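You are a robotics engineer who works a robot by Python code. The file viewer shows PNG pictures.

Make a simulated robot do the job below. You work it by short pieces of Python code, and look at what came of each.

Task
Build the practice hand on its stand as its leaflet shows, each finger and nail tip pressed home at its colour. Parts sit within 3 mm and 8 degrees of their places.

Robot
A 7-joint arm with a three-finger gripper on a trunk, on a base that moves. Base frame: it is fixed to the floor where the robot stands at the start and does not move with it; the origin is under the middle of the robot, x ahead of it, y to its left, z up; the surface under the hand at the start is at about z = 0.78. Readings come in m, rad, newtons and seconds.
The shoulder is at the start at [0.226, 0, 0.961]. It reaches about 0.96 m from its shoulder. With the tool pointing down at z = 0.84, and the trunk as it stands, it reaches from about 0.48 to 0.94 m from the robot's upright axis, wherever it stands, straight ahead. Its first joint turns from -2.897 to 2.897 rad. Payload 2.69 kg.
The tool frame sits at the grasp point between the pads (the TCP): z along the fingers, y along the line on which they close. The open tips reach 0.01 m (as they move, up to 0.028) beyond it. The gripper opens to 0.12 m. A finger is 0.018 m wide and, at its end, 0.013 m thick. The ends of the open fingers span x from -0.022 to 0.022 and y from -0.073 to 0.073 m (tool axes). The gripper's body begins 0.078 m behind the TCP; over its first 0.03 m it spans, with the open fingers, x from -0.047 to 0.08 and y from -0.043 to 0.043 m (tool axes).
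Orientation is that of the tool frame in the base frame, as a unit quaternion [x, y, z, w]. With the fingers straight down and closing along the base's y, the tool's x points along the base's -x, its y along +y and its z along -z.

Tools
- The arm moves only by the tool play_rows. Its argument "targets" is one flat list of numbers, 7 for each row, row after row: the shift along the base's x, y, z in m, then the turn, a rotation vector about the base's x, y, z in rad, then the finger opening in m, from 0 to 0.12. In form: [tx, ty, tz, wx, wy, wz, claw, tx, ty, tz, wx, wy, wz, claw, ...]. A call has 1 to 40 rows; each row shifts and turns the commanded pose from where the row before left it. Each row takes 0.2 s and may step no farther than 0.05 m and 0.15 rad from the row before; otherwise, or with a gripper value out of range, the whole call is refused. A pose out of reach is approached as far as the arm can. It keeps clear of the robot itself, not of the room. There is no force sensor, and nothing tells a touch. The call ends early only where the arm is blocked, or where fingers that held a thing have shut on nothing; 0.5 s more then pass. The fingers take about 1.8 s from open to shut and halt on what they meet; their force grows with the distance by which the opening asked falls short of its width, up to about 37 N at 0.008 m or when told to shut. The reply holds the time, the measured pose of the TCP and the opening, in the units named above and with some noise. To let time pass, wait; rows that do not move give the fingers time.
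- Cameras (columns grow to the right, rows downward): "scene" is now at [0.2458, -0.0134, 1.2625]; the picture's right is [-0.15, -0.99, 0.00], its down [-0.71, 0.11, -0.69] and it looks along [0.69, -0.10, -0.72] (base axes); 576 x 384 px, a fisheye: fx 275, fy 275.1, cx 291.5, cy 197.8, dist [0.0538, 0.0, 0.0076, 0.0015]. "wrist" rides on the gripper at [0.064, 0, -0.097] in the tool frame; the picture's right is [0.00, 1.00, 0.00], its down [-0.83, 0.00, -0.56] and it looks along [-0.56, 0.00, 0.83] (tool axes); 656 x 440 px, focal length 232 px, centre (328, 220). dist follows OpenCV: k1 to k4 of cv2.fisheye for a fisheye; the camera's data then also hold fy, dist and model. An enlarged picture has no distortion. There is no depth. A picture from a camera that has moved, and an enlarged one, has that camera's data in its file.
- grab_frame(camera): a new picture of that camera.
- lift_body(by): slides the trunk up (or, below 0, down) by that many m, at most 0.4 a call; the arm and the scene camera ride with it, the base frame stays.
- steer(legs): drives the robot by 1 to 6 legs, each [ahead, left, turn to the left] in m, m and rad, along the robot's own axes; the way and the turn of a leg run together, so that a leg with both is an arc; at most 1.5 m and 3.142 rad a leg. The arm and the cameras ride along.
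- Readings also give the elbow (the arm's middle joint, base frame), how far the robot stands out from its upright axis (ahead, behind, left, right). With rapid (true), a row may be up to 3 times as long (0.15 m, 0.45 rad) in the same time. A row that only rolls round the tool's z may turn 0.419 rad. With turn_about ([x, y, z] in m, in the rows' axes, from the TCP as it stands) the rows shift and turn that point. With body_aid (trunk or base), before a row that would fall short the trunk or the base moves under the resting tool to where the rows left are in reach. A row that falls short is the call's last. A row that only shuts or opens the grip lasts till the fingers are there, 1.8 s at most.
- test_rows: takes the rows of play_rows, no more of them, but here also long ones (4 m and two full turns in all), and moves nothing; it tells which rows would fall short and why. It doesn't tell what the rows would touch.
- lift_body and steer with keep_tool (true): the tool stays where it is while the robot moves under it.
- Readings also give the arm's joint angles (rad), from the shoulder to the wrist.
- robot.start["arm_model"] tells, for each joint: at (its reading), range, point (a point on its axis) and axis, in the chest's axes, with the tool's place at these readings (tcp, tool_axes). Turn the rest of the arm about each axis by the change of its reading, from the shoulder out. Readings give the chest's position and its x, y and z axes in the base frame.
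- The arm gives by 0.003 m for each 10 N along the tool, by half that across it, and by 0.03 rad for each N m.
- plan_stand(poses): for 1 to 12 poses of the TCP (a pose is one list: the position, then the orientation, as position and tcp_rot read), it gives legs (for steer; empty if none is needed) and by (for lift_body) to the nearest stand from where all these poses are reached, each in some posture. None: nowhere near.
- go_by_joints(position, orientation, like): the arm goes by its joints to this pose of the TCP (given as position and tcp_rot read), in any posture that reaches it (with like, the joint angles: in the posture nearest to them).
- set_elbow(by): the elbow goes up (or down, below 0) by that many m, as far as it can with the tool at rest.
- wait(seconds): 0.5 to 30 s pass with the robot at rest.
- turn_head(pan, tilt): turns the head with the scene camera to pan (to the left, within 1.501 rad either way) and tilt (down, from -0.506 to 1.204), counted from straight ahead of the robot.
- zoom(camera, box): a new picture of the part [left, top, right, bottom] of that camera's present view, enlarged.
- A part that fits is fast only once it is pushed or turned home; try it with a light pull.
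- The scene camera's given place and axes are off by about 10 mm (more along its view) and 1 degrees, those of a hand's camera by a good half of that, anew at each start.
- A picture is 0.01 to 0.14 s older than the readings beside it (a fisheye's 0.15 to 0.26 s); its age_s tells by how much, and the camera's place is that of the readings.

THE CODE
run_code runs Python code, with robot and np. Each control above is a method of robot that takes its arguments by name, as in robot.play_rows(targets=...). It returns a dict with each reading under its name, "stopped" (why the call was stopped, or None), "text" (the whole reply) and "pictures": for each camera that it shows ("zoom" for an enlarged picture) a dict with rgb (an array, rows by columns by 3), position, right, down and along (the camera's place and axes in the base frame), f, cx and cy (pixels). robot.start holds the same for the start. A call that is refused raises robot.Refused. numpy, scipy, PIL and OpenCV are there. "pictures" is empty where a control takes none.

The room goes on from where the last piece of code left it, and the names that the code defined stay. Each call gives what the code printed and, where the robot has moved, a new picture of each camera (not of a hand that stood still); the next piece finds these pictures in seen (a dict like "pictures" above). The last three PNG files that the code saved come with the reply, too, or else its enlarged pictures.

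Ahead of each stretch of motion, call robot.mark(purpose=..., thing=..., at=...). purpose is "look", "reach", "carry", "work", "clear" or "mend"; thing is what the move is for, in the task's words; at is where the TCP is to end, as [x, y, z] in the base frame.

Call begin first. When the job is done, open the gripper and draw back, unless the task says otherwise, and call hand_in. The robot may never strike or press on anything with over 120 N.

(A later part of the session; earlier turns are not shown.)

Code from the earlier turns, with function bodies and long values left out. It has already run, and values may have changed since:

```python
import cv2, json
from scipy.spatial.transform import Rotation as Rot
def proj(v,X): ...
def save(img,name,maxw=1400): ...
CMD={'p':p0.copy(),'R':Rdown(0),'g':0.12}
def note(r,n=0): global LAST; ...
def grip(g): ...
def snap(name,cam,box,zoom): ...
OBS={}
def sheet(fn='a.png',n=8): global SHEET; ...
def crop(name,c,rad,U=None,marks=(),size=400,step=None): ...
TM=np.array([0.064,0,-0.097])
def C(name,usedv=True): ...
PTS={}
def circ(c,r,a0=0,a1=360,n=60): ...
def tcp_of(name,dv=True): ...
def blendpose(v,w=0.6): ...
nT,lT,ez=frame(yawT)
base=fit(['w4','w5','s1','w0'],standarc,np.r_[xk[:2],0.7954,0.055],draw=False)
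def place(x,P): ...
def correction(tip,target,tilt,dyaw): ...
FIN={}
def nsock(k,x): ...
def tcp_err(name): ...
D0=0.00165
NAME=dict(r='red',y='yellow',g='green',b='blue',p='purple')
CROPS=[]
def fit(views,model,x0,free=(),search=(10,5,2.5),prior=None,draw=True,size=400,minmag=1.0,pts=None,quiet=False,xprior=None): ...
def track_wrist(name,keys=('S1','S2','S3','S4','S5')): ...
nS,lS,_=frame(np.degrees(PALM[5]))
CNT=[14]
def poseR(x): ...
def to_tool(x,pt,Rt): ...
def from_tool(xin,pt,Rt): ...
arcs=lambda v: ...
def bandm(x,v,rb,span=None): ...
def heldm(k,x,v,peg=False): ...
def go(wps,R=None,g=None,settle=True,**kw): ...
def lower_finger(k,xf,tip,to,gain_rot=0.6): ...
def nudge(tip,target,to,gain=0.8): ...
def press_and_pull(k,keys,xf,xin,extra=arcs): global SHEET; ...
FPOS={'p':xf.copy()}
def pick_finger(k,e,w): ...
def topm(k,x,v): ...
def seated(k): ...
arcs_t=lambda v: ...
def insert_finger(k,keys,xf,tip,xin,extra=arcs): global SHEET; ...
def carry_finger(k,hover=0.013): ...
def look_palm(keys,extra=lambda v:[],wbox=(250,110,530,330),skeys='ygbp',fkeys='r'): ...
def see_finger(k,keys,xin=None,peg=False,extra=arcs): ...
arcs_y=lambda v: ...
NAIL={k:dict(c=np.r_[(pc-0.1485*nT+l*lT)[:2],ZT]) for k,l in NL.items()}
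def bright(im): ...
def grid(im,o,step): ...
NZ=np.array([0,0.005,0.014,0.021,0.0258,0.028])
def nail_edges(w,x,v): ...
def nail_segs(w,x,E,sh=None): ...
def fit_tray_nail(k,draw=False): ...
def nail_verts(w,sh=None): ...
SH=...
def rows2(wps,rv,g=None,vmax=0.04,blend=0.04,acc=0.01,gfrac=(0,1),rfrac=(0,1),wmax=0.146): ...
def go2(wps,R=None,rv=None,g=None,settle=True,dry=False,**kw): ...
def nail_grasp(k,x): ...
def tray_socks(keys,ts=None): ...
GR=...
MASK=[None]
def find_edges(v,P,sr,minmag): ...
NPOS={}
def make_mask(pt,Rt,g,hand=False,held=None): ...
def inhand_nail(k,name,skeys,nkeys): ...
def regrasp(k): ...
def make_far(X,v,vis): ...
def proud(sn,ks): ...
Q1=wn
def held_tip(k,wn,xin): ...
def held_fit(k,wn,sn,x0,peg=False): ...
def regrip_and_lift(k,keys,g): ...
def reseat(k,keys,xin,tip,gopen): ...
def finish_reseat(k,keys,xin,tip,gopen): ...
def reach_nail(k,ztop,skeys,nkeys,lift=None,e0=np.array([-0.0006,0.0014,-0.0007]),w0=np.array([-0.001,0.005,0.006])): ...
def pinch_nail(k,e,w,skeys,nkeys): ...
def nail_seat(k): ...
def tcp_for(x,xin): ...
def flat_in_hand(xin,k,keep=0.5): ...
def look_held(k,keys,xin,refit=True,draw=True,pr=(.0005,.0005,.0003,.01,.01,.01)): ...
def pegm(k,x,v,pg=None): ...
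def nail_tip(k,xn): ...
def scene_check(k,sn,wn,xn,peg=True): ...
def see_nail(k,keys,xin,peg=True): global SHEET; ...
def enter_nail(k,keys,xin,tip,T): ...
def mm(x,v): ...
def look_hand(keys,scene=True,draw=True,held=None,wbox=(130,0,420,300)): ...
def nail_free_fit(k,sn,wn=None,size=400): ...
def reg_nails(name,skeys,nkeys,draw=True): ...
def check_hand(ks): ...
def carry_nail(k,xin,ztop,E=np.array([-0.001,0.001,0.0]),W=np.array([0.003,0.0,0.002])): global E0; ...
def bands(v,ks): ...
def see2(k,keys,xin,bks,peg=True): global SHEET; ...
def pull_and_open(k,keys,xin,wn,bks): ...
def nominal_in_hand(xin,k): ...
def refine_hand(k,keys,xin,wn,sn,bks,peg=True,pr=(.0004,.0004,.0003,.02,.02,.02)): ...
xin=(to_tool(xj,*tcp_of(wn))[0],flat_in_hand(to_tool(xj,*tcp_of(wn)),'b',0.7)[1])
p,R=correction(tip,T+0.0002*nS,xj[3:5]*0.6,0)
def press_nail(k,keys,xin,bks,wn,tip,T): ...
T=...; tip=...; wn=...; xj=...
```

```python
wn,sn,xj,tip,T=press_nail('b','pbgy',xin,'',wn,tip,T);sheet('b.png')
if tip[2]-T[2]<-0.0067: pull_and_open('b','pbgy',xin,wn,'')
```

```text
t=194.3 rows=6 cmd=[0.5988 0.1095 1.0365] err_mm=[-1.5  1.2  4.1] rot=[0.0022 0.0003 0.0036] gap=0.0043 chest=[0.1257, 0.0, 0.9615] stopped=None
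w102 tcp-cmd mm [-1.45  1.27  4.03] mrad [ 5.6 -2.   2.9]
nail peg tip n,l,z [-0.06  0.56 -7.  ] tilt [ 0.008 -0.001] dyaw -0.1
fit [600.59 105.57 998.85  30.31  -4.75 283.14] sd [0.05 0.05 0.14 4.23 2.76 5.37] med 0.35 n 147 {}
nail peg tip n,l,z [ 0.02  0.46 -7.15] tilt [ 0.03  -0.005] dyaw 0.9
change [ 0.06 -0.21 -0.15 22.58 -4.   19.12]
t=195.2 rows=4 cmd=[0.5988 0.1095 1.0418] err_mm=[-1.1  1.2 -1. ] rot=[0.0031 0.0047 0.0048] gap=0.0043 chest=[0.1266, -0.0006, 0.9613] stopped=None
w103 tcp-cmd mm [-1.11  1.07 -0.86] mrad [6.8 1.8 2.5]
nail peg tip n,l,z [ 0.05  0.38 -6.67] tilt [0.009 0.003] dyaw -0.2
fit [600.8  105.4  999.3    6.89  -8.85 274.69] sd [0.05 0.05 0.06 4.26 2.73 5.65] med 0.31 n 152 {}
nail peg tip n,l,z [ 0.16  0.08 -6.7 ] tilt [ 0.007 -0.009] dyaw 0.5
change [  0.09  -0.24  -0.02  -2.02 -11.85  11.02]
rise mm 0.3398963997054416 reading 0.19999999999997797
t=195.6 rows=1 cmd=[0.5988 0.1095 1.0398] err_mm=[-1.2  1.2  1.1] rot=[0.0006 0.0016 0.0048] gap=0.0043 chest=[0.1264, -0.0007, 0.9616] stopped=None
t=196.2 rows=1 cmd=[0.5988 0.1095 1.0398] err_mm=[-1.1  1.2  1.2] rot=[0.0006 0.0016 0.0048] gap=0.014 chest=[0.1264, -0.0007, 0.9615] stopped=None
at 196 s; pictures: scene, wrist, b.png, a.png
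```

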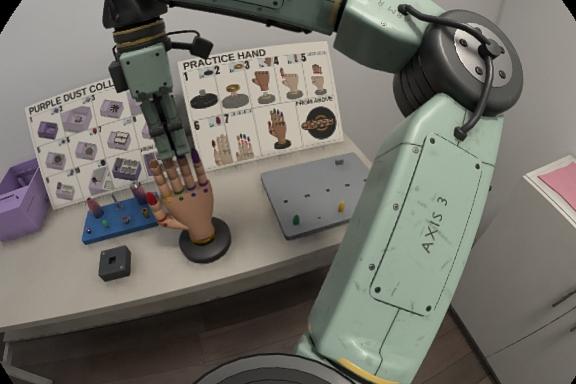

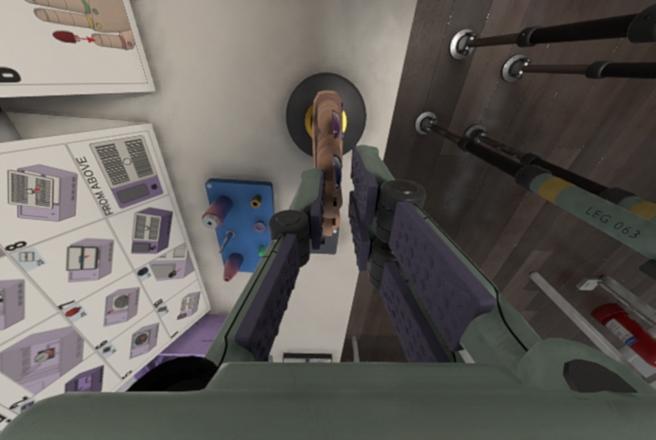

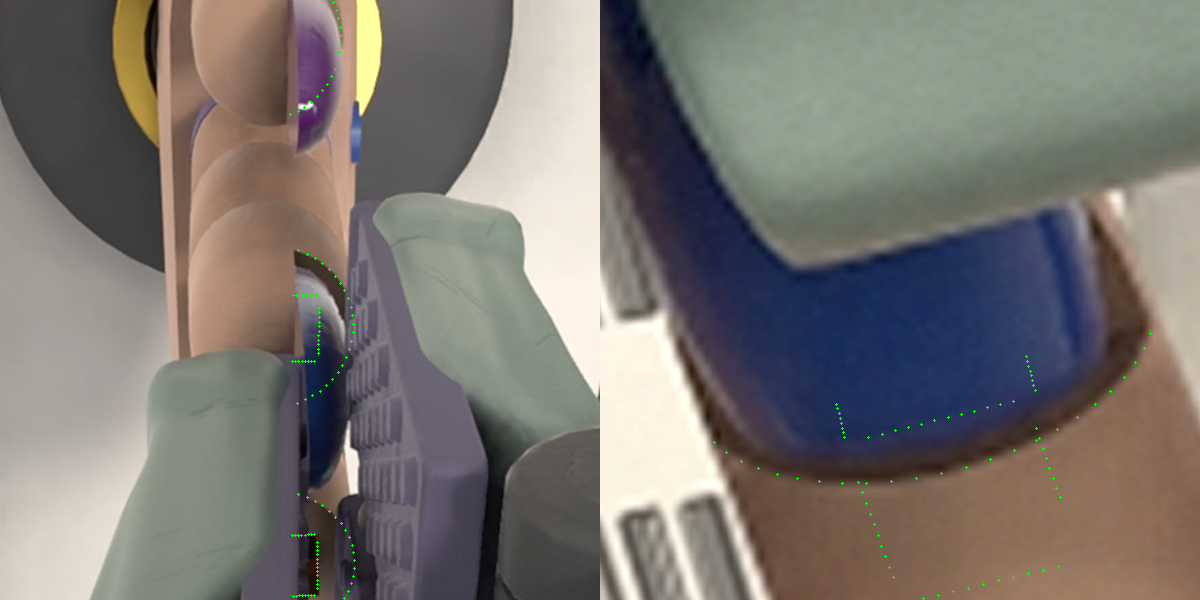

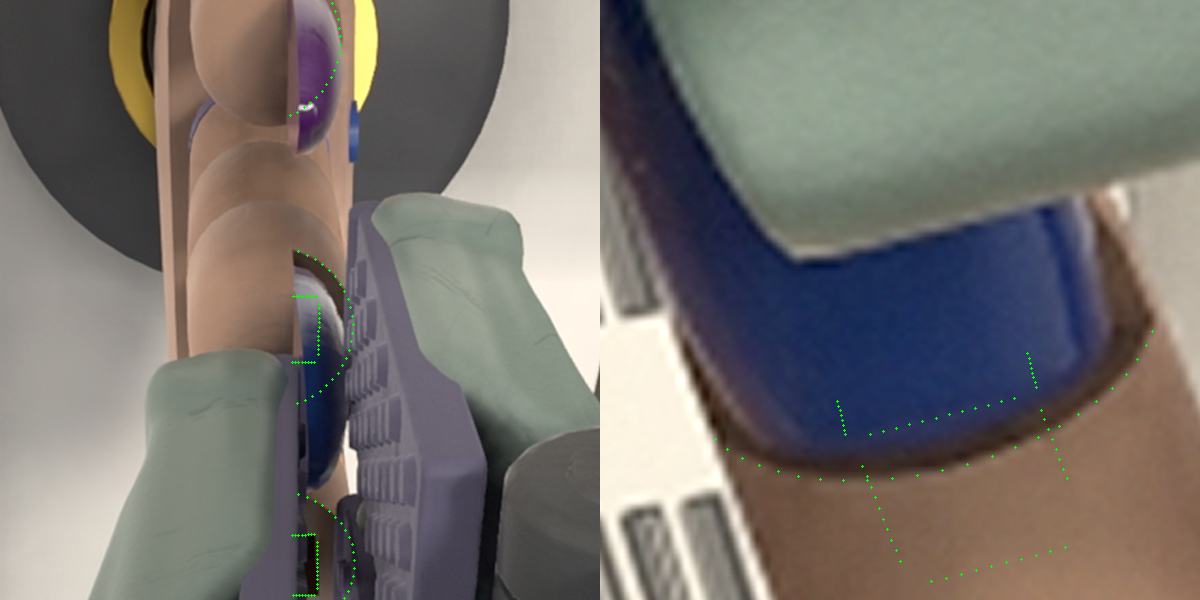

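```python
NPOS['b']=nail_seat('b');a=CMD['p'].copy()
wn,e,w=reach_nail('g',1.06,'rb','g',lift=a+0.032*ez,e0=np.array([-0.0008,0.0012,-0.0005]),w0=np.array([0.002,0.002,0.004]))
hn=check_hand('pb');sheet('b.png')
wn,xin=pinch_nail('g',e,w,'rb','');sheet()
```

```text
t=199.3 rows=15 cmd=[ 0.6051 -0.0731  0.8444] err_mm=[-1.5  1.2  0.4] rot=[-0.0008  0.0017  0.0025] gap=0.014 chest=[0.1259, -0.0007, 0.9612] stopped=None
fit [] sd [] med 0.19 n 162 {'w104': array([-0.1,  0.3, -1.7, -0.2,  3.4, -0.8])}
w104 tcp-cmd mm [-1.11  1.01 -0.06] mrad [-1.   3.8  2.9]
p nail l,z off its seat [0.18 0.29]
b nail l,z off its seat [0.33 0.28]
band top l,z {'r': [-0.13, 0.73], 'y': [-0.12, 0.53], 'g': [-0.15, 0.54], 'b': [-0.1, 0.65], 'p': [-0.1, 0.45]}
t=200.4 rows=5 cmd=[ 0.6054 -0.0729  0.8349] err_mm=[-0.5  1.4  1.2] rot=[-0.0038  0.0036  0.0014] gap=0.014 chest=[0.1259, -0.0007, 0.9612] stopped=None
fit [] sd [] med 0.19 n 87 {'w106': array([ 0.4,  0.4, -1.7, -0.1, -0.9, -2.2])}
w106 tcp-cmd mm [ 0.2   0.96 -1.41] mrad [-2.3 -1.6  1.8]
nail in tool [ 5.1112 -0.7749 39.8255] off [-0.3888  1.4751 -1.3332]
Traceback (most recent call last):
  File "code106", line 4, in <module>
    wn,xin=pinch_nail('g',e,w,'rb','');sheet()
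           ~~~~~~~~~~^^^^^^^^^^^^^^^^^
  File "code82", line 17, in pinch_nail
    assert abs(d[1])<0.001 and abs(d[0])<0.0012 and abs(d[2])<0.0012
           ^^^^^^^^^^^^^^^^^^^^^^^^^^^^^^^^^^^^^^^^^^^^^^^^^^^^^^^^^
AssertionError
at 200 s; pictures: scene, wrist, b.png
```

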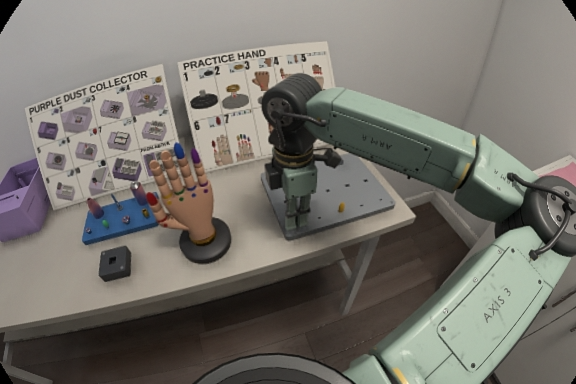

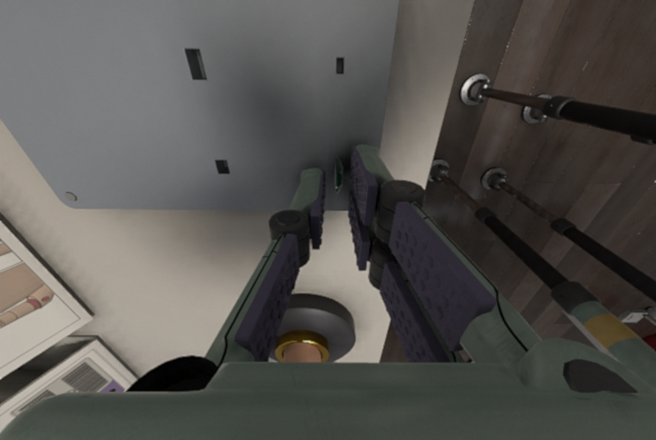

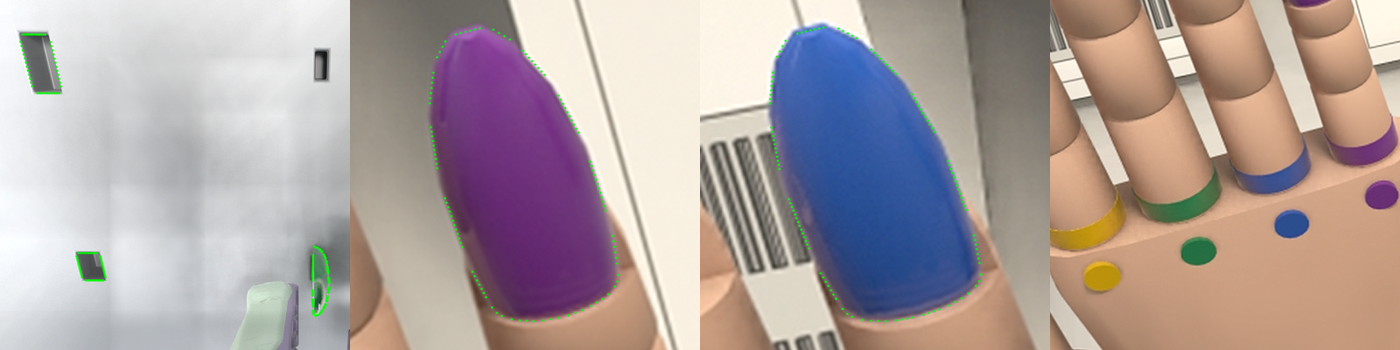

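```python
def look_nails(skeys,nkeys,box=(40,0,450,330)):
    i=CNT[0];CNT[0]+=1;wn=f'w{i}';MASK[0]=None
    blendpose(snap(wn,'wrist',list(box),5),0.3);print(track_wrist(wn,('S1','S2')));e,w=reg_nails(wn,skeys,nkeys,False);return wn,e,w
def centre_and_pinch(k,skeys,nkeys):
    p,R=nail_grasp(k,NAIL[k]['x']);want=to_tool(NAIL[k]['x'],p,R)
    for it in range(3):
        wn,e,w=look_nails(skeys,nkeys+k);d=to_tool(NAIL[k]['x'],*tcp_of(wn))[0]-want[0];print('off',d*1000)
        if abs(d[1])<0.0008 and abs(d[0])<0.0009 and abs(d[2])<0.001: break
        assert it<2
        go([CMD['p']+R@d*0.9],acc=0.002)
    grip(0.0);wn,e,w=look_nails(skeys,nkeys)
    return wn,inhand_nail(k,wn,skeys,nkeys)
wn,xin=centre_and_pinch('g','rb','');sheet()
```

```text
{}
fit [] sd [] med 0.28 n 224 {'w108': array([ 0.3, -0.4, -0.9,  4.2,  0.7,  1.2])}
w108 tcp-cmd mm [-0.19  0.47 -0.38] mrad [ 2.  -0.   5.1]
off [-0.6107  0.988  -0.3231]
t=201.1 rows=3 cmd=[ 0.6045 -0.0725  0.8352] err_mm=[-1.2  0.1  0.7] rot=[-0.0038  0.0036  0.0014] gap=0.014 chest=[0.1259, -0.0007, 0.9612] stopped=None
{}
fit [] sd [] med 0.38 n 176 {'w109': array([-0.1, -1. , -0.9,  4. ,  0.5,  1.4])}
w109 tcp-cmd mm [-0.65  0.82 -0.43] mrad [1.8 2.1 5.3]
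off [ 0.3771 -0.3645 -0.0905]
t=202.1 rows=1 cmd=[ 0.6045 -0.0725  0.8352] err_mm=[-1.2  0.2  0.7] rot=[-0.0038  0.0036  0.0014] gap=0.0042 chest=[0.1259, -0.0007, 0.9612] stopped=None
{}
fit [] sd [] med 0.2 n 86 {'w110': array([-0. , -0.1, -1.6, -0.8, -0.6, -1.9])}
w110 tcp-cmd mm [-0.21  1.34 -1.45] mrad [-2.9  1.   2.1]
fit [] sd [] med 0.2 n 86 {'w110': array([-0. , -0.1, -1.6, -0.8, -0.6, -1.9])}
w110 tcp-cmd mm [-0.21  1.34 -1.45] mrad [-2.9  1.   2.1]
fit [607.8  -76.66 793.7   41.55 -17.54 211.08] sd [0.06 0.06 0.1  6.97 2.74 6.31] med 0.15 n 92 {}
fit [607.88 -76.71 793.7   14.71 -25.67 202.99] sd [0.06 0.07 0.1  9.7  3.2  7.33] med 0.12 n 87 {}
moved [  0.31   0.13   0.    14.71 -25.67  17.36] in hand [ 6.03 -2.43 40.08]
at 202 s; pictures: scene, wrist, a.png
```

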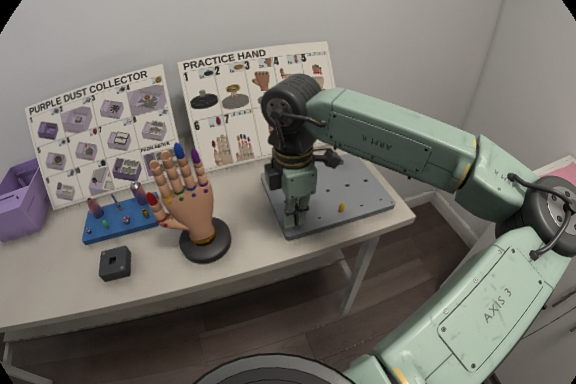

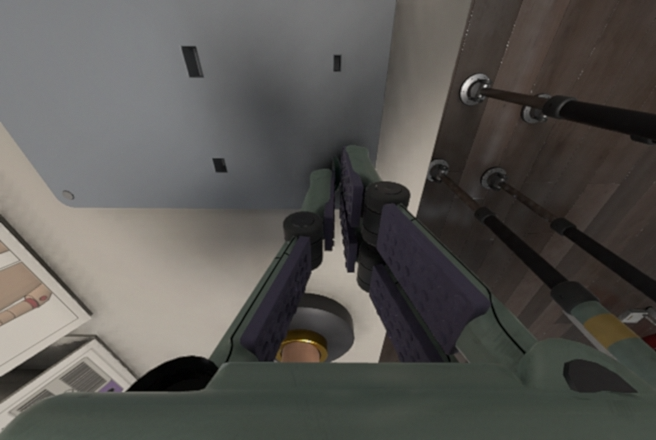

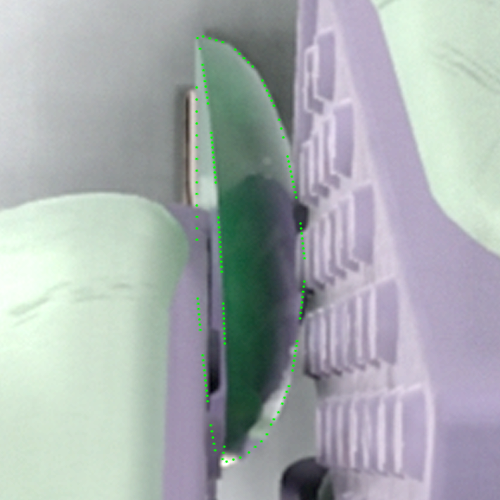

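```python
xin=nominal_in_hand(xin,'g');xin=(xin[0]+[-0.00025,0,0.0006],xin[1])
carry_nail('g',xin,1.093,E=np.array([-0.0012,0.0013,0.0003]),W=np.array([0.006,0.001,0.002]))
wn,sn,xj,tip,T=see2('g','pbgy',xin,'');sheet()
```

```text
t=206.0 rows=19 cmd=[0.5913 0.1299 1.0557] err_mm=[-1.8  0.9  1.6] rot=[-0.      0.0031  0.0036] gap=0.0042 chest=[0.1263, -0.0002, 0.9618] stopped=None
w111 tcp-cmd mm [-1.39  1.12  0.95] mrad [3.5 4.4 2.3]
nail peg tip n,l,z [-1.92 -0.2   3.96] tilt [-0.002  0.003] dyaw 0.0
fit [ 593.24  125.86 1015.59    5.72  -14.51  273.06] sd [0.05 0.03 0.05 2.82 2.19 4.83] med 0.27 n 186 {}
nail peg tip n,l,z [-1.73 -0.17  3.57] tilt [ 0.006 -0.015] dyaw 0.4
change [  0.04   0.03  -0.37   8.2  -17.9    6.11]
at 206 s; pictures: scene, wrist, a.png
```

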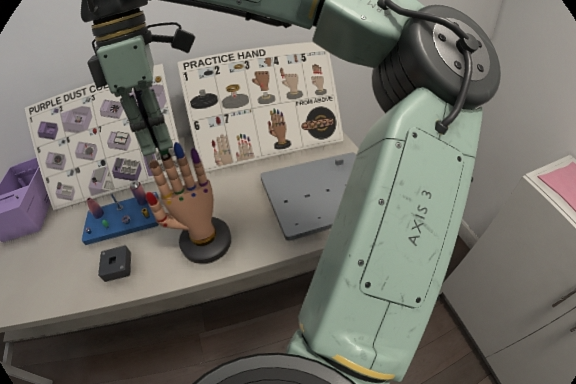

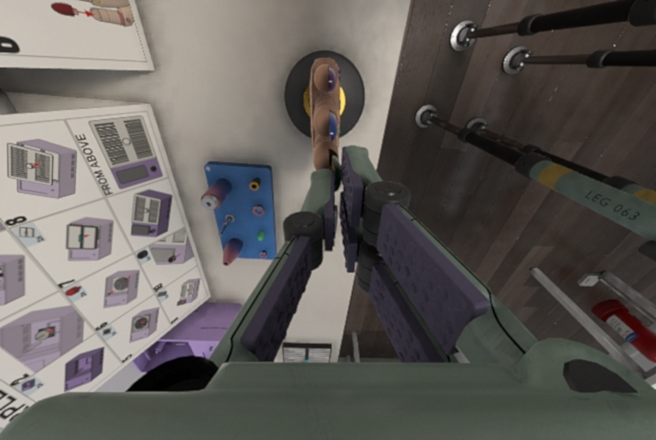

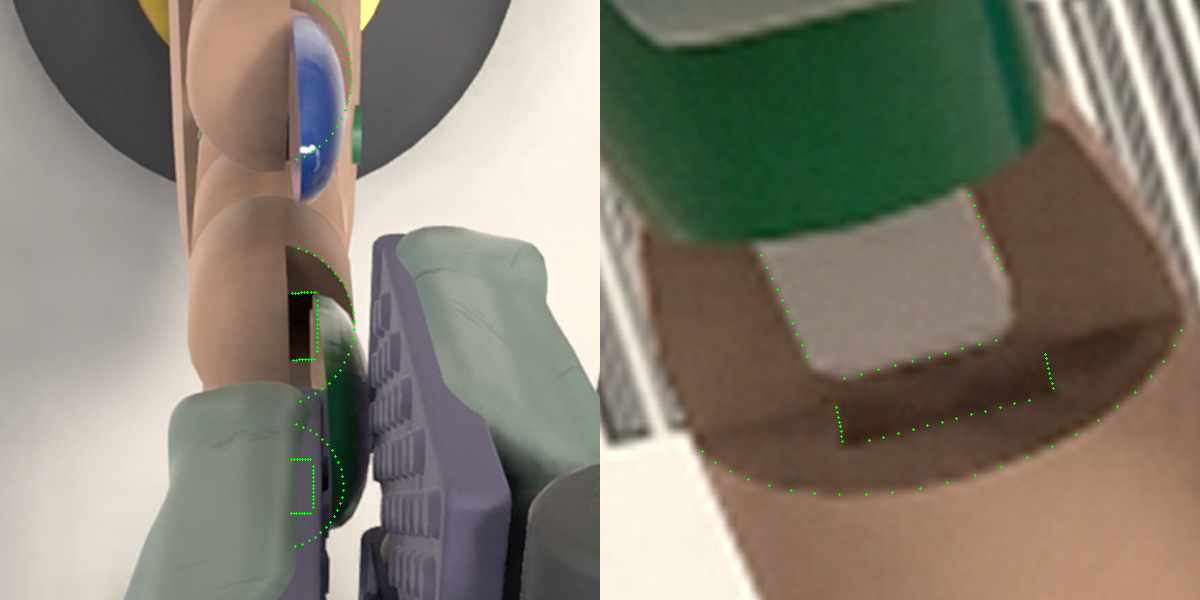

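```python
def bed_and_enter(k,keys,xin,tip,T):
    d=T+0.0001*nS-tip;d[2]+=0.0011
    go([CMD['p']+d],acc=0.0015,vmax=0.002)
    out=see2(k,keys,xin,'');wn,sn,xj,tip,T=out;d=tip-T
    if abs(d@lS)<0.0006 and -0.0005<d@nS<0.0008:
        robot.mark(purpose='work',thing=f'press the {NAME[k]} nail tip home',at=(CMD['p']+[0,0,-d[2]-0.007]).tolist())
        nudge(tip,T+0.00015*nS,-0.002,1.0)
        out=see2(k,keys,xin,'',False)
    return out
xin=(to_tool(xj,*tcp_of(wn))[0],flat_in_hand(to_tool(xj,*tcp_of(wn)),'g',0.8)[1])
wn,sn,xj,tip,T=bed_and_enter('g','pbgy',xin,tip,T);sheet()
```

```text
in-hand turn mrad [ 29.4  -3.2 -16.1]
t=207.1 rows=5 cmd=[0.593  0.1305 1.0533] err_mm=[-0.9  1.8  0.2] rot=[-0.      0.0031  0.0036] gap=0.0042 chest=[0.1263, -0.0002, 0.9618] stopped=None
w112 tcp-cmd mm [-1.    1.34  1.5 ] mrad [3.1 4.5 1.6]
nail peg tip n,l,z [0.48 0.1  1.65] tilt [ 0.004 -0.009] dyaw 0.1
fit [ 595.31  126.88 1013.45    5.64  -15.79  272.81] sd [0.04 0.03 0.05 2.69 1.88 4.54] med 0.3 n 198 {}
nail peg tip n,l,z [0.54 0.26 1.42] tilt [ 0.006 -0.016] dyaw 0.4
change [-0.03  0.17 -0.23  1.9  -7.    3.71]
t=208.4 rows=6 cmd=[0.5927 0.1302 1.0498] err_mm=[-1.8  1.5  2.7] rot=[-0.      0.0031  0.0036] gap=0.0042 chest=[0.1262, -0.0002, 0.9619] stopped=None
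w113 tcp-cmd mm [-1.09  1.36  2.27] mrad [3.4 3.3 1.2]
nail peg tip n,l,z [ 0.06 -0.12 -1.  ] tilt [ 0.004 -0.01 ] dyaw 0.1
fit [ 594.98  126.42 1010.79    1.85  -18.99  276.56] sd [0.06 0.05 0.06 4.19 2.74 5.22] med 0.3 n 164 {}
nail peg tip n,l,z [ 0.12 -0.12 -1.25] tilt [ 0.002 -0.019] dyaw 0.6
change [-0.01  0.04 -0.24 -2.14 -9.05  7.85]
at 208 s; pictures: scene, wrist, a.png
```

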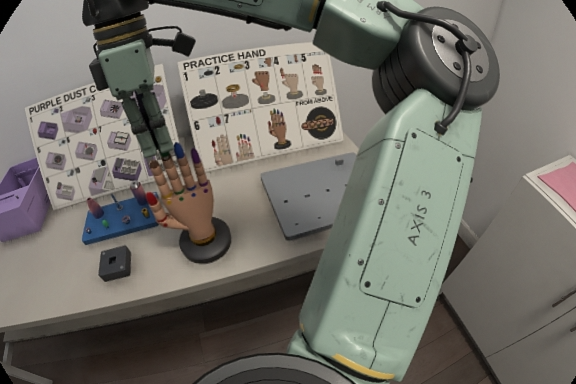

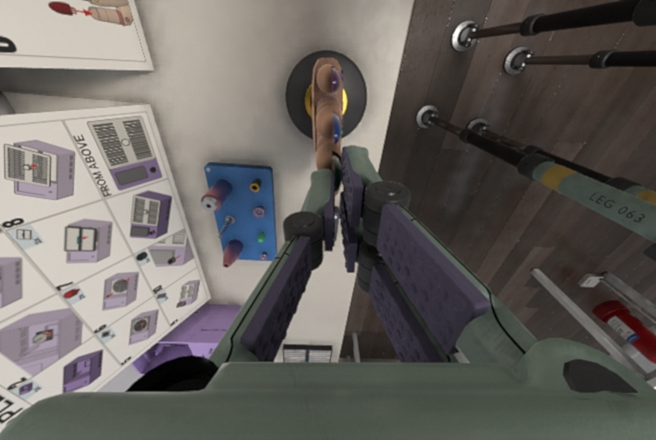

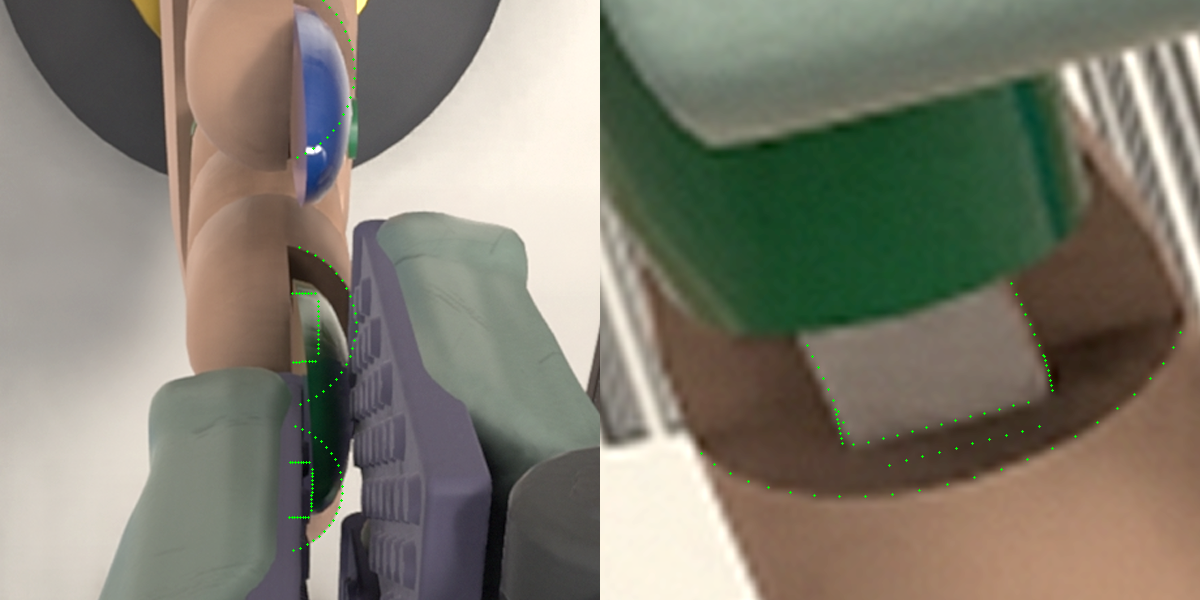

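```python
wn,sn,xj,tip,T=press_nail('g','pbgy',xin,'',wn,tip,T);sheet('b.png')
if tip[2]-T[2]<-0.0067: pull_and_open('g','pbgy',xin,wn,'')
```

```text
t=209.7 rows=6 cmd=[0.5927 0.1302 1.0421] err_mm=[-1.9  0.9  2.5] rot=[0.0003 0.0003 0.002 ] gap=0.0042 chest=[0.126, -0.0003, 0.9619] stopped=None
w114 tcp-cmd mm [-1.38  1.43  3.84] mrad [ 3.1 -1.2  1.5]
nail peg tip n,l,z [ 0.01 -0.05 -7.1 ] tilt [ 0.004 -0.014] dyaw 0.1
fit [ 595.04  126.54 1004.96    6.89  -29.88  272.5 ] sd [0.04 0.05 0.09 3.58 2.11 4.81] med 0.3 n 152 {}
nail peg tip n,l,z [ 0.3  -0.01 -7.08] tilt [ 0.007 -0.03 ] dyaw 0.3
change [  0.16   0.1    0.03   3.2  -15.48   3.44]
t=210.6 rows=4 cmd=[0.5927 0.1302 1.0472] err_mm=[-1.5  0.8 -2.3] rot=[-0.0004  0.0059  0.0036] gap=0.0042 chest=[0.1265, -0.0001, 0.9616] stopped=None
w115 tcp-cmd mm [-0.05 -0.92 -0.74] mrad [11.3  6.5  2. ]
nail peg tip n,l,z [ 0.42 -2.2  -6.7 ] tilt [ 0.012 -0.007] dyaw 0.2
fit [ 596.04  124.52 1005.25   12.38  -22.31  273.53] sd [0.06 0.05 0.1  3.39 2.5  4.98] med 0.28 n 143 {}
nail peg tip n,l,z [ 0.68 -2.17 -6.79] tilt [ 0.012 -0.022] dyaw 0.4
change [  0.14   0.1   -0.07   0.5  -15.58   4.08]
rise mm 0.4556311993173523 reading 0.29999999999996696
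t=211.0 rows=1 cmd=[0.5927 0.1302 1.0452] err_mm=[-1.5  0.9 -0.2] rot=[-0.      0.0031  0.0036] gap=0.0042 chest=[0.1263, -0.0002, 0.9619] stopped=None
t=211.6 rows=1 cmd=[0.5927 0.1302 1.0452] err_mm=[-1.4  0.9 -0.1] rot=[-0.      0.0031  0.0036] gap=0.014 chest=[0.1263, -0.0002, 0.9619] stopped=None
at 212 s; pictures: scene, wrist, b.png, a.png
```

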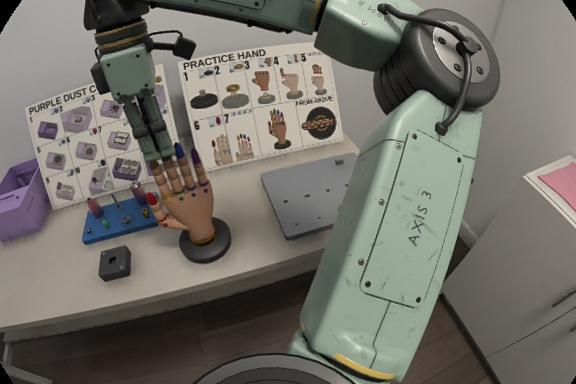

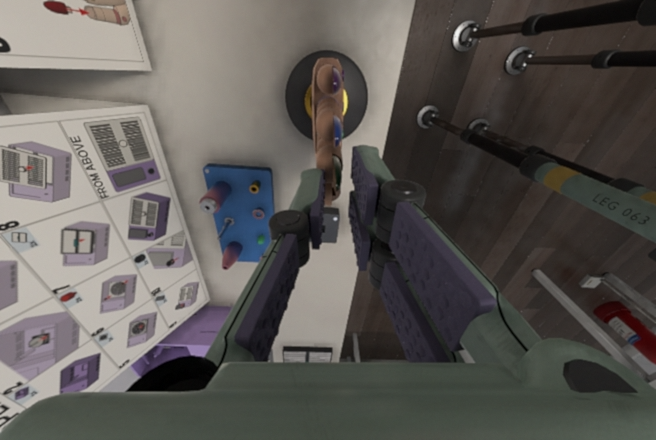

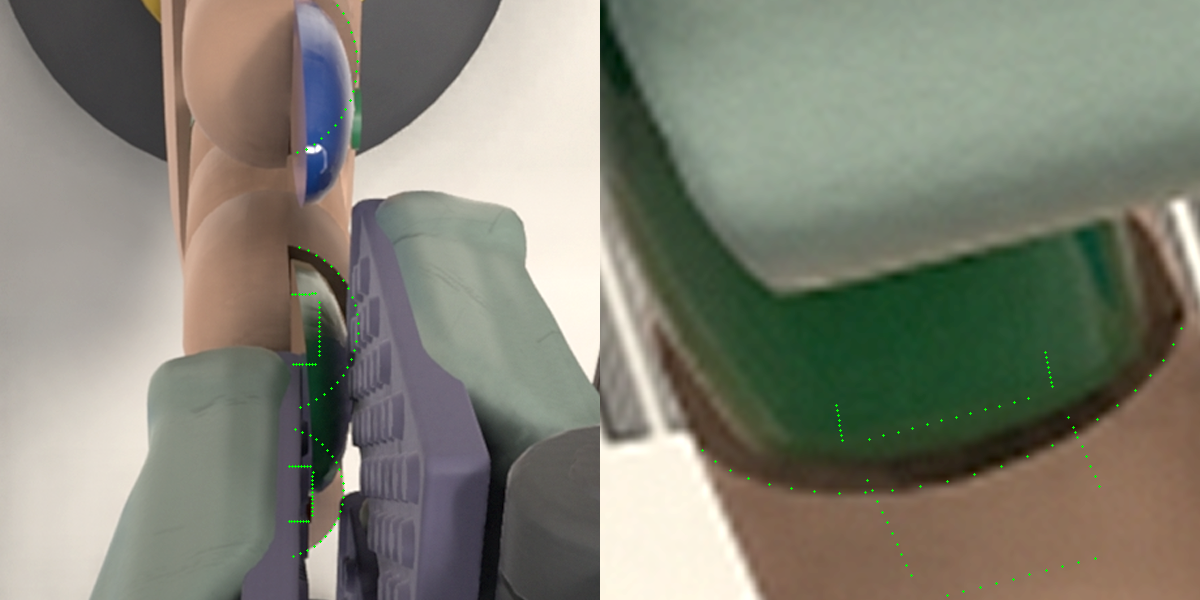

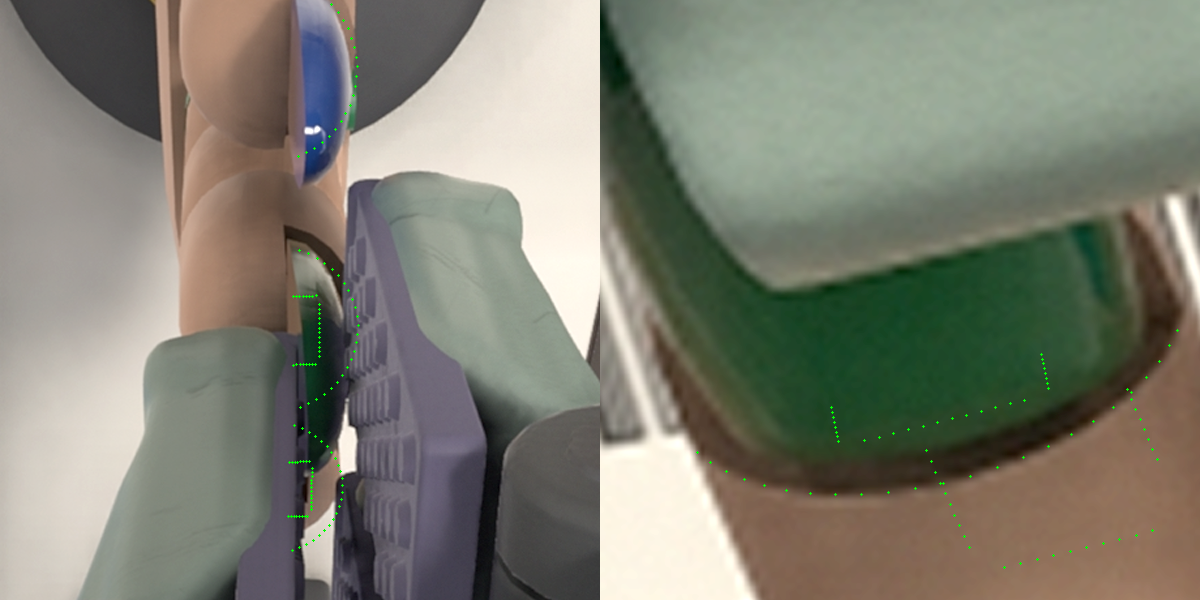

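```python
NPOS['g']=nail_seat('g');a=CMD['p'].copy();GR['y']=(0.006,0,0.0152,0.0045)
wn,e,w=reach_nail('y',1.075,'gpr','y',lift=a+0.034*ez,e0=np.array([-0.0005,0.0011,-0.0005]),w0=np.array([0.001,0.002,0.004]))
hn=check_hand('bg');sheet('b.png')
p,R=nail_grasp('y',NAIL['y']['x']);e=0.5*e+0.5*np.array([-0.0005,0.0011,-0.0005])
go([p-e],acc=0.004)
wn,xin=centre_and_pinch('y','gpr','');sheet()
```

```text
t=215.1 rows=17 cmd=[ 0.624  -0.1749  0.8446] err_mm=[-2.2  2.   0.9] rot=[0.0023 0.0035 0.0025] gap=0.014 chest=[0.1263, -0.0002, 0.9617] stopped=None
fit [] sd [] med 0.33 n 211 {'w116': array([ 0.8, -0.5, -0.9,  2.5,  3.5, -0.3])}
w116 tcp-cmd mm [-1.    1.28 -0.23] mrad [3.6 6.5 4.8]
b nail l,z off its seat [0.34 0.3 ]
g nail l,z off its seat [0.02 0.27]
band top l,z {'r': [-0.12, 0.72], 'y': [-0.13, 0.51], 'g': [-0.11, 0.5], 'b': [-0.09, 0.63], 'p': [-0.08, 0.44]}
t=216.2 rows=5 cmd=[ 0.6242 -0.175   0.8354] err_mm=[-1.5  1.8  0.5] rot=[0.001  0.002  0.0025] gap=0.014 chest=[0.1263, -0.0002, 0.9617] stopped=None
{}
fit [] sd [] med 0.2 n 267 {'w118': array([ 0.6,  0. , -1.2,  1.4,  0.9, -0.1])}
w118 tcp-cmd mm [-0.49  1.08 -0.55] mrad [2.5 4.3 4.5]
off [-0.0784  0.1591 -0.1991]
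t=217.2 rows=1 cmd=[ 0.6242 -0.175   0.8354] err_mm=[-1.5  1.8  0.5] rot=[0.001  0.002  0.0025] gap=0.0043 chest=[0.1263, -0.0002, 0.9616] stopped=None
{}
fit [] sd [] med 0.17 n 137 {'w119': array([ 0.3,  0.4, -1. , -0.4, -0.2, -1.2])}
w119 tcp-cmd mm [-0.55  1.3  -0.4 ] mrad [0.7 3.2 3.4]
fit [] sd [] med 0.17 n 137 {'w119': array([ 0.3,  0.4, -1. , -0.4, -0.2, -1.2])}
w119 tcp-cmd mm [-0.55  1.3  -0.4 ] mrad [0.7 3.2 3.4]
fit [ 626.96 -179.02  793.71   50.     -7.55  219.83] sd [0.06 0.07 0.1  4.89 2.46 7.56] med 0.43 n 109 {}
fit [ 627.05 -179.05  793.7    40.91   -9.14  202.52] sd [0.07 0.08 0.1  6.3  2.94 8.11] med 0.23 n 86 {}
moved [ 0.25  0.2   0.   40.91 -9.14 16.89] in hand [ 5.91 -2.37 41.31]
at 217 s; pictures: scene, wrist, b.png, a.png
```

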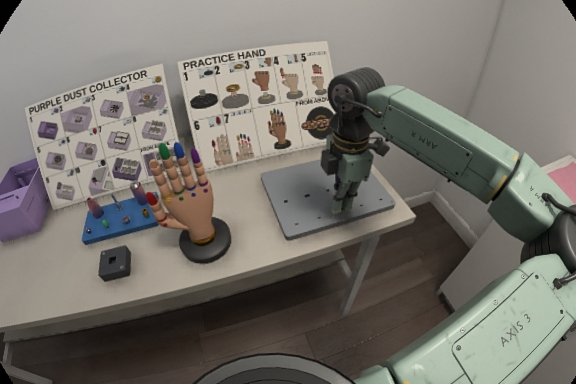

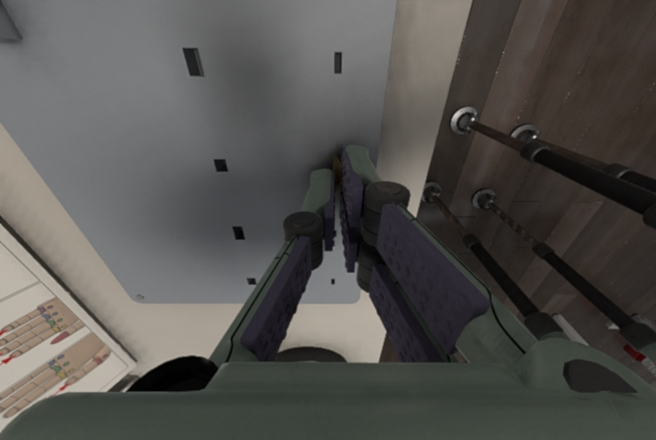

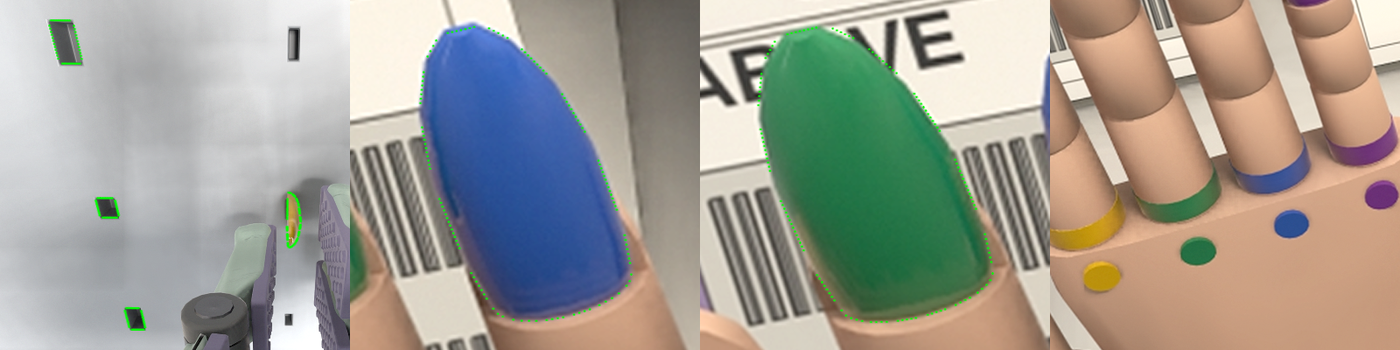

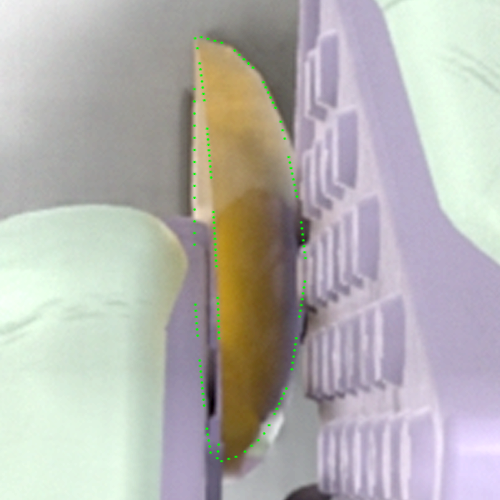

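```python
xin=(xin[0]-[0,0,0.0002],Rot.from_rotvec([0.02,0,-0.012]).as_matrix()@nail_grasp('y',np.zeros(6))[1].T)
_bp=blendpose
def blendpose(v,w=0.6):
    _bp(v,w)
    if v['cam']=='wrist' and v['cmd']['p'][1]>0.03:      # start from the offset that the arm has shown at the stand
        t=v['cmd']['p']+v['cmd']['R']@TM+np.array([-0.0012,0.0007,0]);v['position']=np.r_[t[:2],v['position'][2]]
carry_nail('y',xin,1.10,E=np.array([-0.0013,0.0012,0.0006]),W=np.array([0.004,0.003,0.002]))
wn,sn,xj,tip,T=see2('y','pbgy',xin,'');sheet()
```

```text
t=221.5 rows=21 cmd=[0.586  0.1516 1.0459] err_mm=[-0.9  2.3  0.5] rot=[-0.0009  0.0066  0.0012] gap=0.0043 chest=[0.1263, -0.0002, 0.9622] stopped=None
w120 tcp-cmd mm [0.23 1.54 1.28] mrad [  2.6   5.1 -12.1]
nail peg tip n,l,z [-0.13 -0.12  3.98] tilt [-0.001  0.002] dyaw -0.8
fit [ 588.85  148.01 1005.34   -1.69    3.02  255.72] sd [0.05 0.04 0.06 2.97 2.34 5.32] med 0.38 n 180 {}
nail peg tip n,l,z [-0.23  0.21  3.3 ] tilt [-0.002  0.003] dyaw -0.6
change [-0.18  0.3  -0.68 -0.24  0.85  3.14]
at 222 s; pictures: scene, wrist, a.png
```

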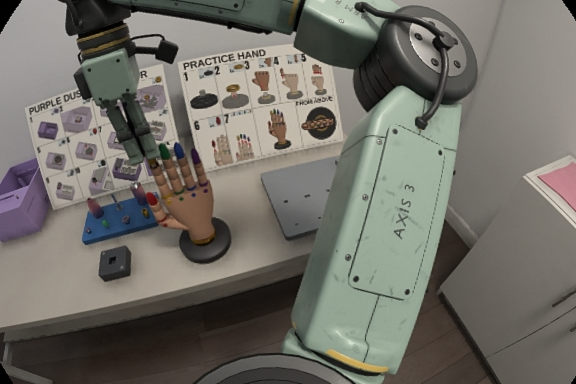

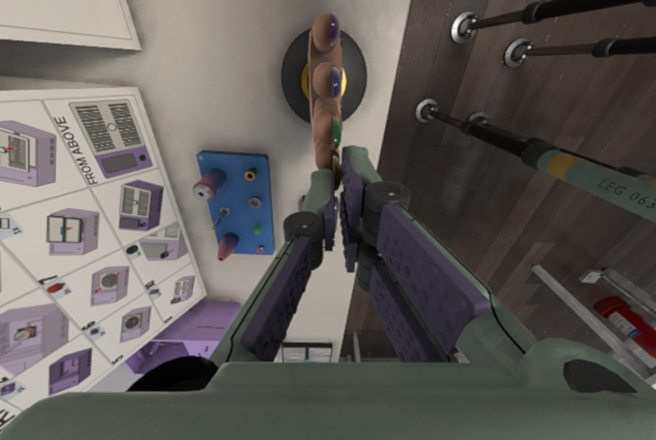

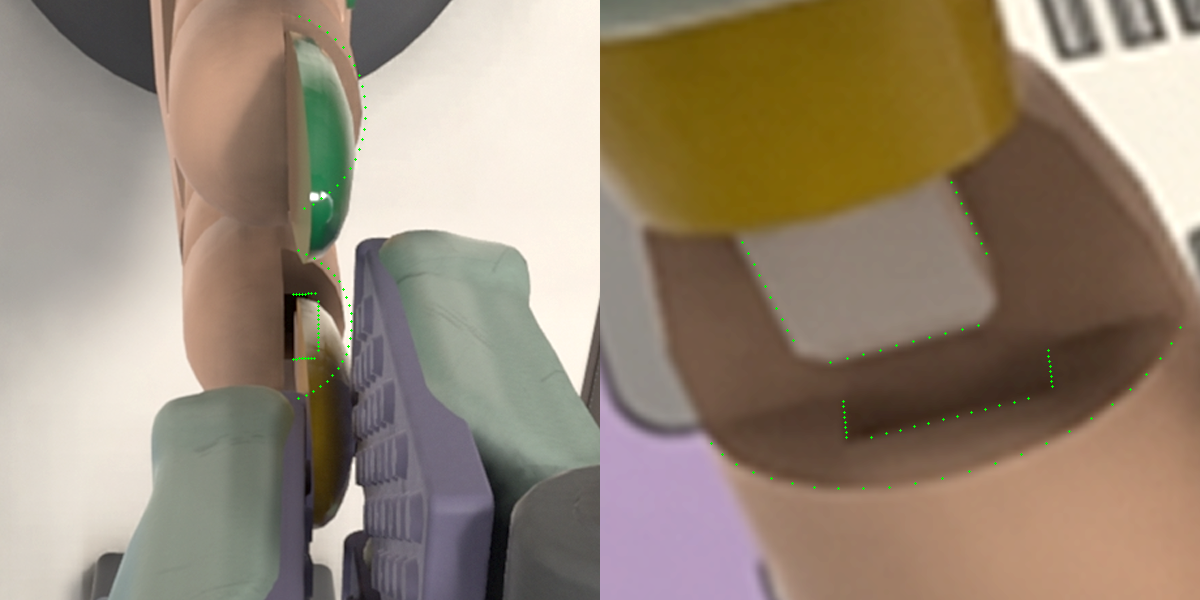

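```python
MASK[0]=None
BK=fit(['w111','w113','w99',Q1],lambda x,v:[place(FPOS[j],circ([0,0,FIN[j]['h']+x[0]],FIN[j]['r']+x[1],-35,35,14)) for j in ('pb' if v['name']!='w99' else 'p')],[0.002,0.],search=(5,2.5),draw=False,prior=[.002,.001],minmag=0.4)
_arcs=lambda v:[circ(base[:3],base[3],-20,50,20),circ(base[:3],base[3],150,230,20)]
arcs=lambda v:_arcs(v)+[place(FPOS[j],circ([0,0,FIN[j]['h']+BK[0]],FIN[j]['r']+BK[1],-35,35,20)) for j in 'pbg']
for j in 'pb':
    E={n:nail_edges(NAIL[j]['w'],NPOS[j],C(n)) for n in ('w111','w113',hn)}
    x=fit(list(E),lambda x,v:nail_segs(NAIL[j]['w'],x,E[v['name']]),NPOS[j],prior=[.0003,.0003,.0002,.02,.02,.02],search=(5,3,2),draw=False);print(j,((x-nail_seat(j))*1000).round(2));NPOS[j]=x
wn,sn,xj,tip,T=see2('y','pbgy',xin,'');print(OBS.get(wn));sheet()
```

```text
fit [ 1.73 -0.18] sd [0.28 0.03] med 0.5 n 96 {}
fit [606.4   84.29 981.21  -2.69   5.93 239.98] sd [0.03 0.07 0.07 4.54 2.25 5.92] med 0.4 n 266 {}
p [ -0.11   0.13   0.26  -2.69   5.93 -26.66]
fit [600.68 105.51 999.29  -3.37  -6.76 249.08] sd [0.03 0.04 0.05 2.56 1.96 3.9 ] med 0.39 n 285 {}
b [ -0.06   0.19   0.3   -3.37  -6.76 -17.56]
w121 tcp-cmd mm [-0.1   1.29  1.58] mrad [ 3.1  4.6 -6.4]
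nail peg tip n,l,z [-0.46 -0.26  4.28] tilt [-0.001  0.002] dyaw -0.5
fit [ 588.52  147.85 1005.59   -0.11    3.68  261.72] sd [0.05 0.04 0.06 2.99 2.41 5.43] med 0.44 n 182 {}
nail peg tip n,l,z [-0.59  0.15  3.55] tilt [-0.     0.004] dyaw -0.3
change [-0.22  0.36 -0.73  0.79  2.07  3.47]
{'S3': array([356.0028, 789.0122])}
at 222 s; pictures: a.png
```

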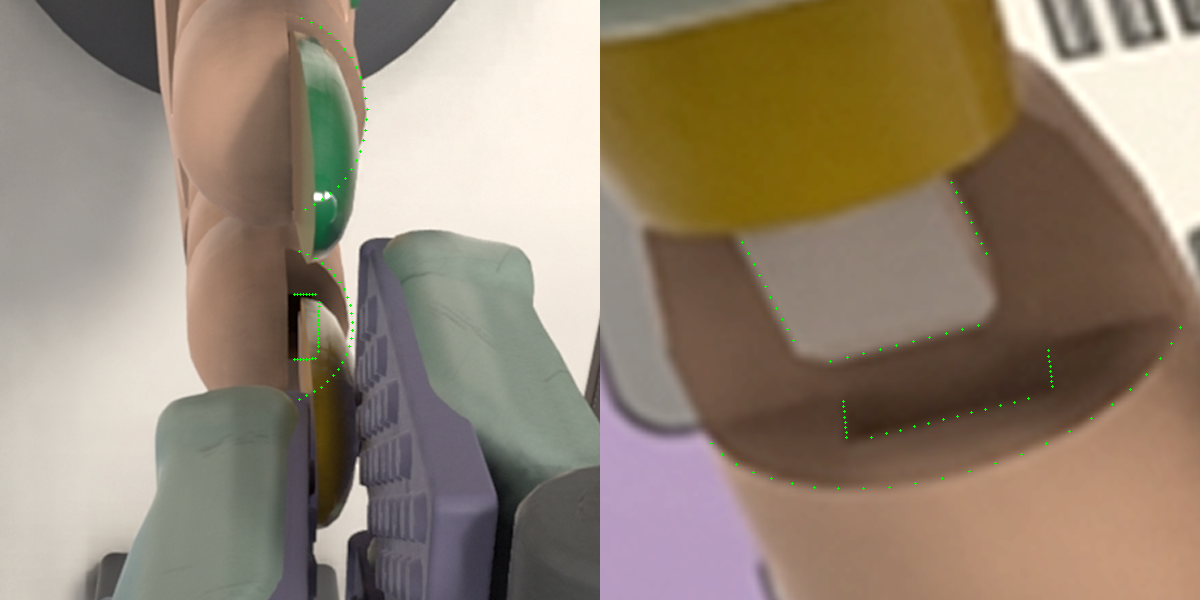

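```python
v=C(wn);print(OBS[wn]['S3']-proj(v,PTS['S3']))
vis=make_mask(*tcp_of(wn),LAST['finger_gap'],True,('y',xj))
P=np.vstack(arcs(v)+[Q for j in 'pbgy' for Q in topm(j,FPOS[j],v)[(3 if j in NPOS else 0):]]+[s for j in 'pbg' for s in nail_segs(NAIL[j]['w'],NPOS[j],nail_edges(NAIL[j]['w'],NPOS[j],v))])
im=crop(wn,proj(v,nsock('g',FPOS['g'])*0.7+0.3*nsock('b',FPOS['b'])),480,size=1100);_,o,U=CROPS[-1]
for p,ok in zip(proj(v,P),vis(P,v)): cv2.circle(im,tuple(int(t) for t in (p-o)*U),1,(0,255,0) if ok else (255,0,0),-1)
SHEET=[];save(im[:,250:850],'a.png')
crop(wn,OBS[wn]['S3'],30,size=300,marks=[OBS[wn]['S3'],proj(v,PTS['S3'])]);sheet('b.png')
```

```text
[-6.6376 -3.3672]
at 222 s; pictures: a.png, b.png
```

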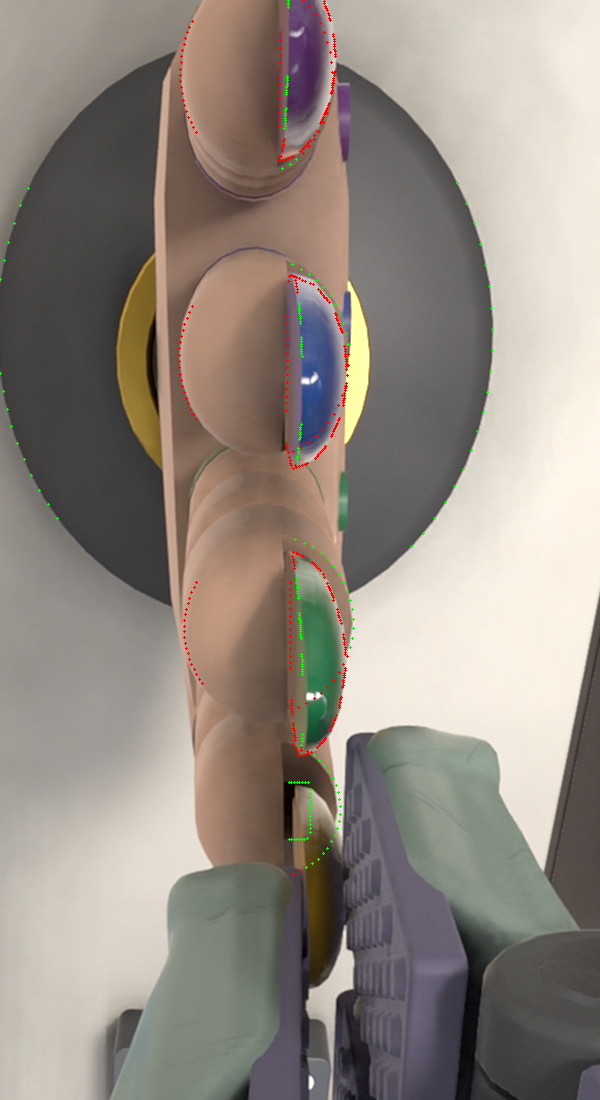

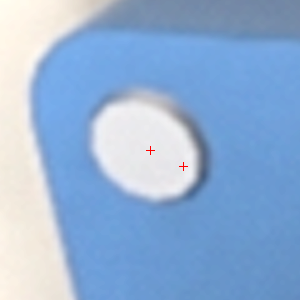

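```python
_mm=make_mask if '_mm' not in globals() else _mm
def make_mask(pt,Rt,g,hand=False,held=None):
    grip_vis=_mm(pt,Rt,g,False,held)
    def m(P,v):
        ok=grip_vis(P,v)
        if not hand: return ok
        d=v['position']-P;L=np.linalg.norm(d,axis=1)[:,None];d=d/L
        s=np.r_[np.arange(0.0008,0.02,0.0004),np.arange(0.02,0.15,0.0015)];X=P[:,None]+d[:,None]*np.minimum(s[None],L)[...,None];hit=np.zeros(X.shape[:2],bool)
        for k,xx in FPOS.items():
            Q=(X-xx[:3])@poseR(xx);F=FIN[k];r2=Q[...,0]**2+Q[...,1]**2;h=Q[...,2]-F['h'];r=F['r']-0.0006
            hit|=(r2<r*r)&(h<-0.0002)&(Q[...,2]>0)
            hit|=(h>=-0.0002)&(Q[...,0]>-D0+0.0001)&(r2/r**2+(np.maximum(h-0.003,0)/0.0088)**2<1)
        for k,xx in NPOS.items():
            Q=(X-xx[:3])@poseR(xx);w=np.interp(Q[...,2],NZ,np.r_[SH[0],.01,.01,SH[1:4]]*100)*NAIL[k]['w']-0.0004;t=np.interp(Q[...,2],NZ,np.r_[SH[4],SH[4:9]])-0.0004
            hit|=(Q[...,2]>0.0003)&(Q[...,2]<0.0277)&(Q[...,0]<-0.0002)&((Q[...,0]/t)**2+(Q[...,1]/w)**2<1)
        return ok&~hit.any(1)
    return m
NPOS['g'][2]+=0.00027
wn,sn,xj,tip,T=see2('y','pbgy',xin,'');print(OBS[wn]['S3']-proj(C(wn),PTS['S3']));sheet()
```

```text
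w122 tcp-cmd mm [-0.31  1.51  0.97] mrad [ 2.3  4.2 -4.1]
nail peg tip n,l,z [-0.58 -0.02  3.68] tilt [-0.002  0.001] dyaw -0.4
fit [ 588.49  147.84 1005.52    0.1     1.66  261.08] sd [0.04 0.04 0.05 2.86 2.27 5.22] med 0.37 n 177 {}
nail peg tip n,l,z [-0.61  0.15  3.47] tilt [0.    0.002] dyaw -0.3
change [-0.08  0.15 -0.2   1.77  0.43  0.56]
[-4.4435 -2.4822]
at 222 s; pictures: a.png
```

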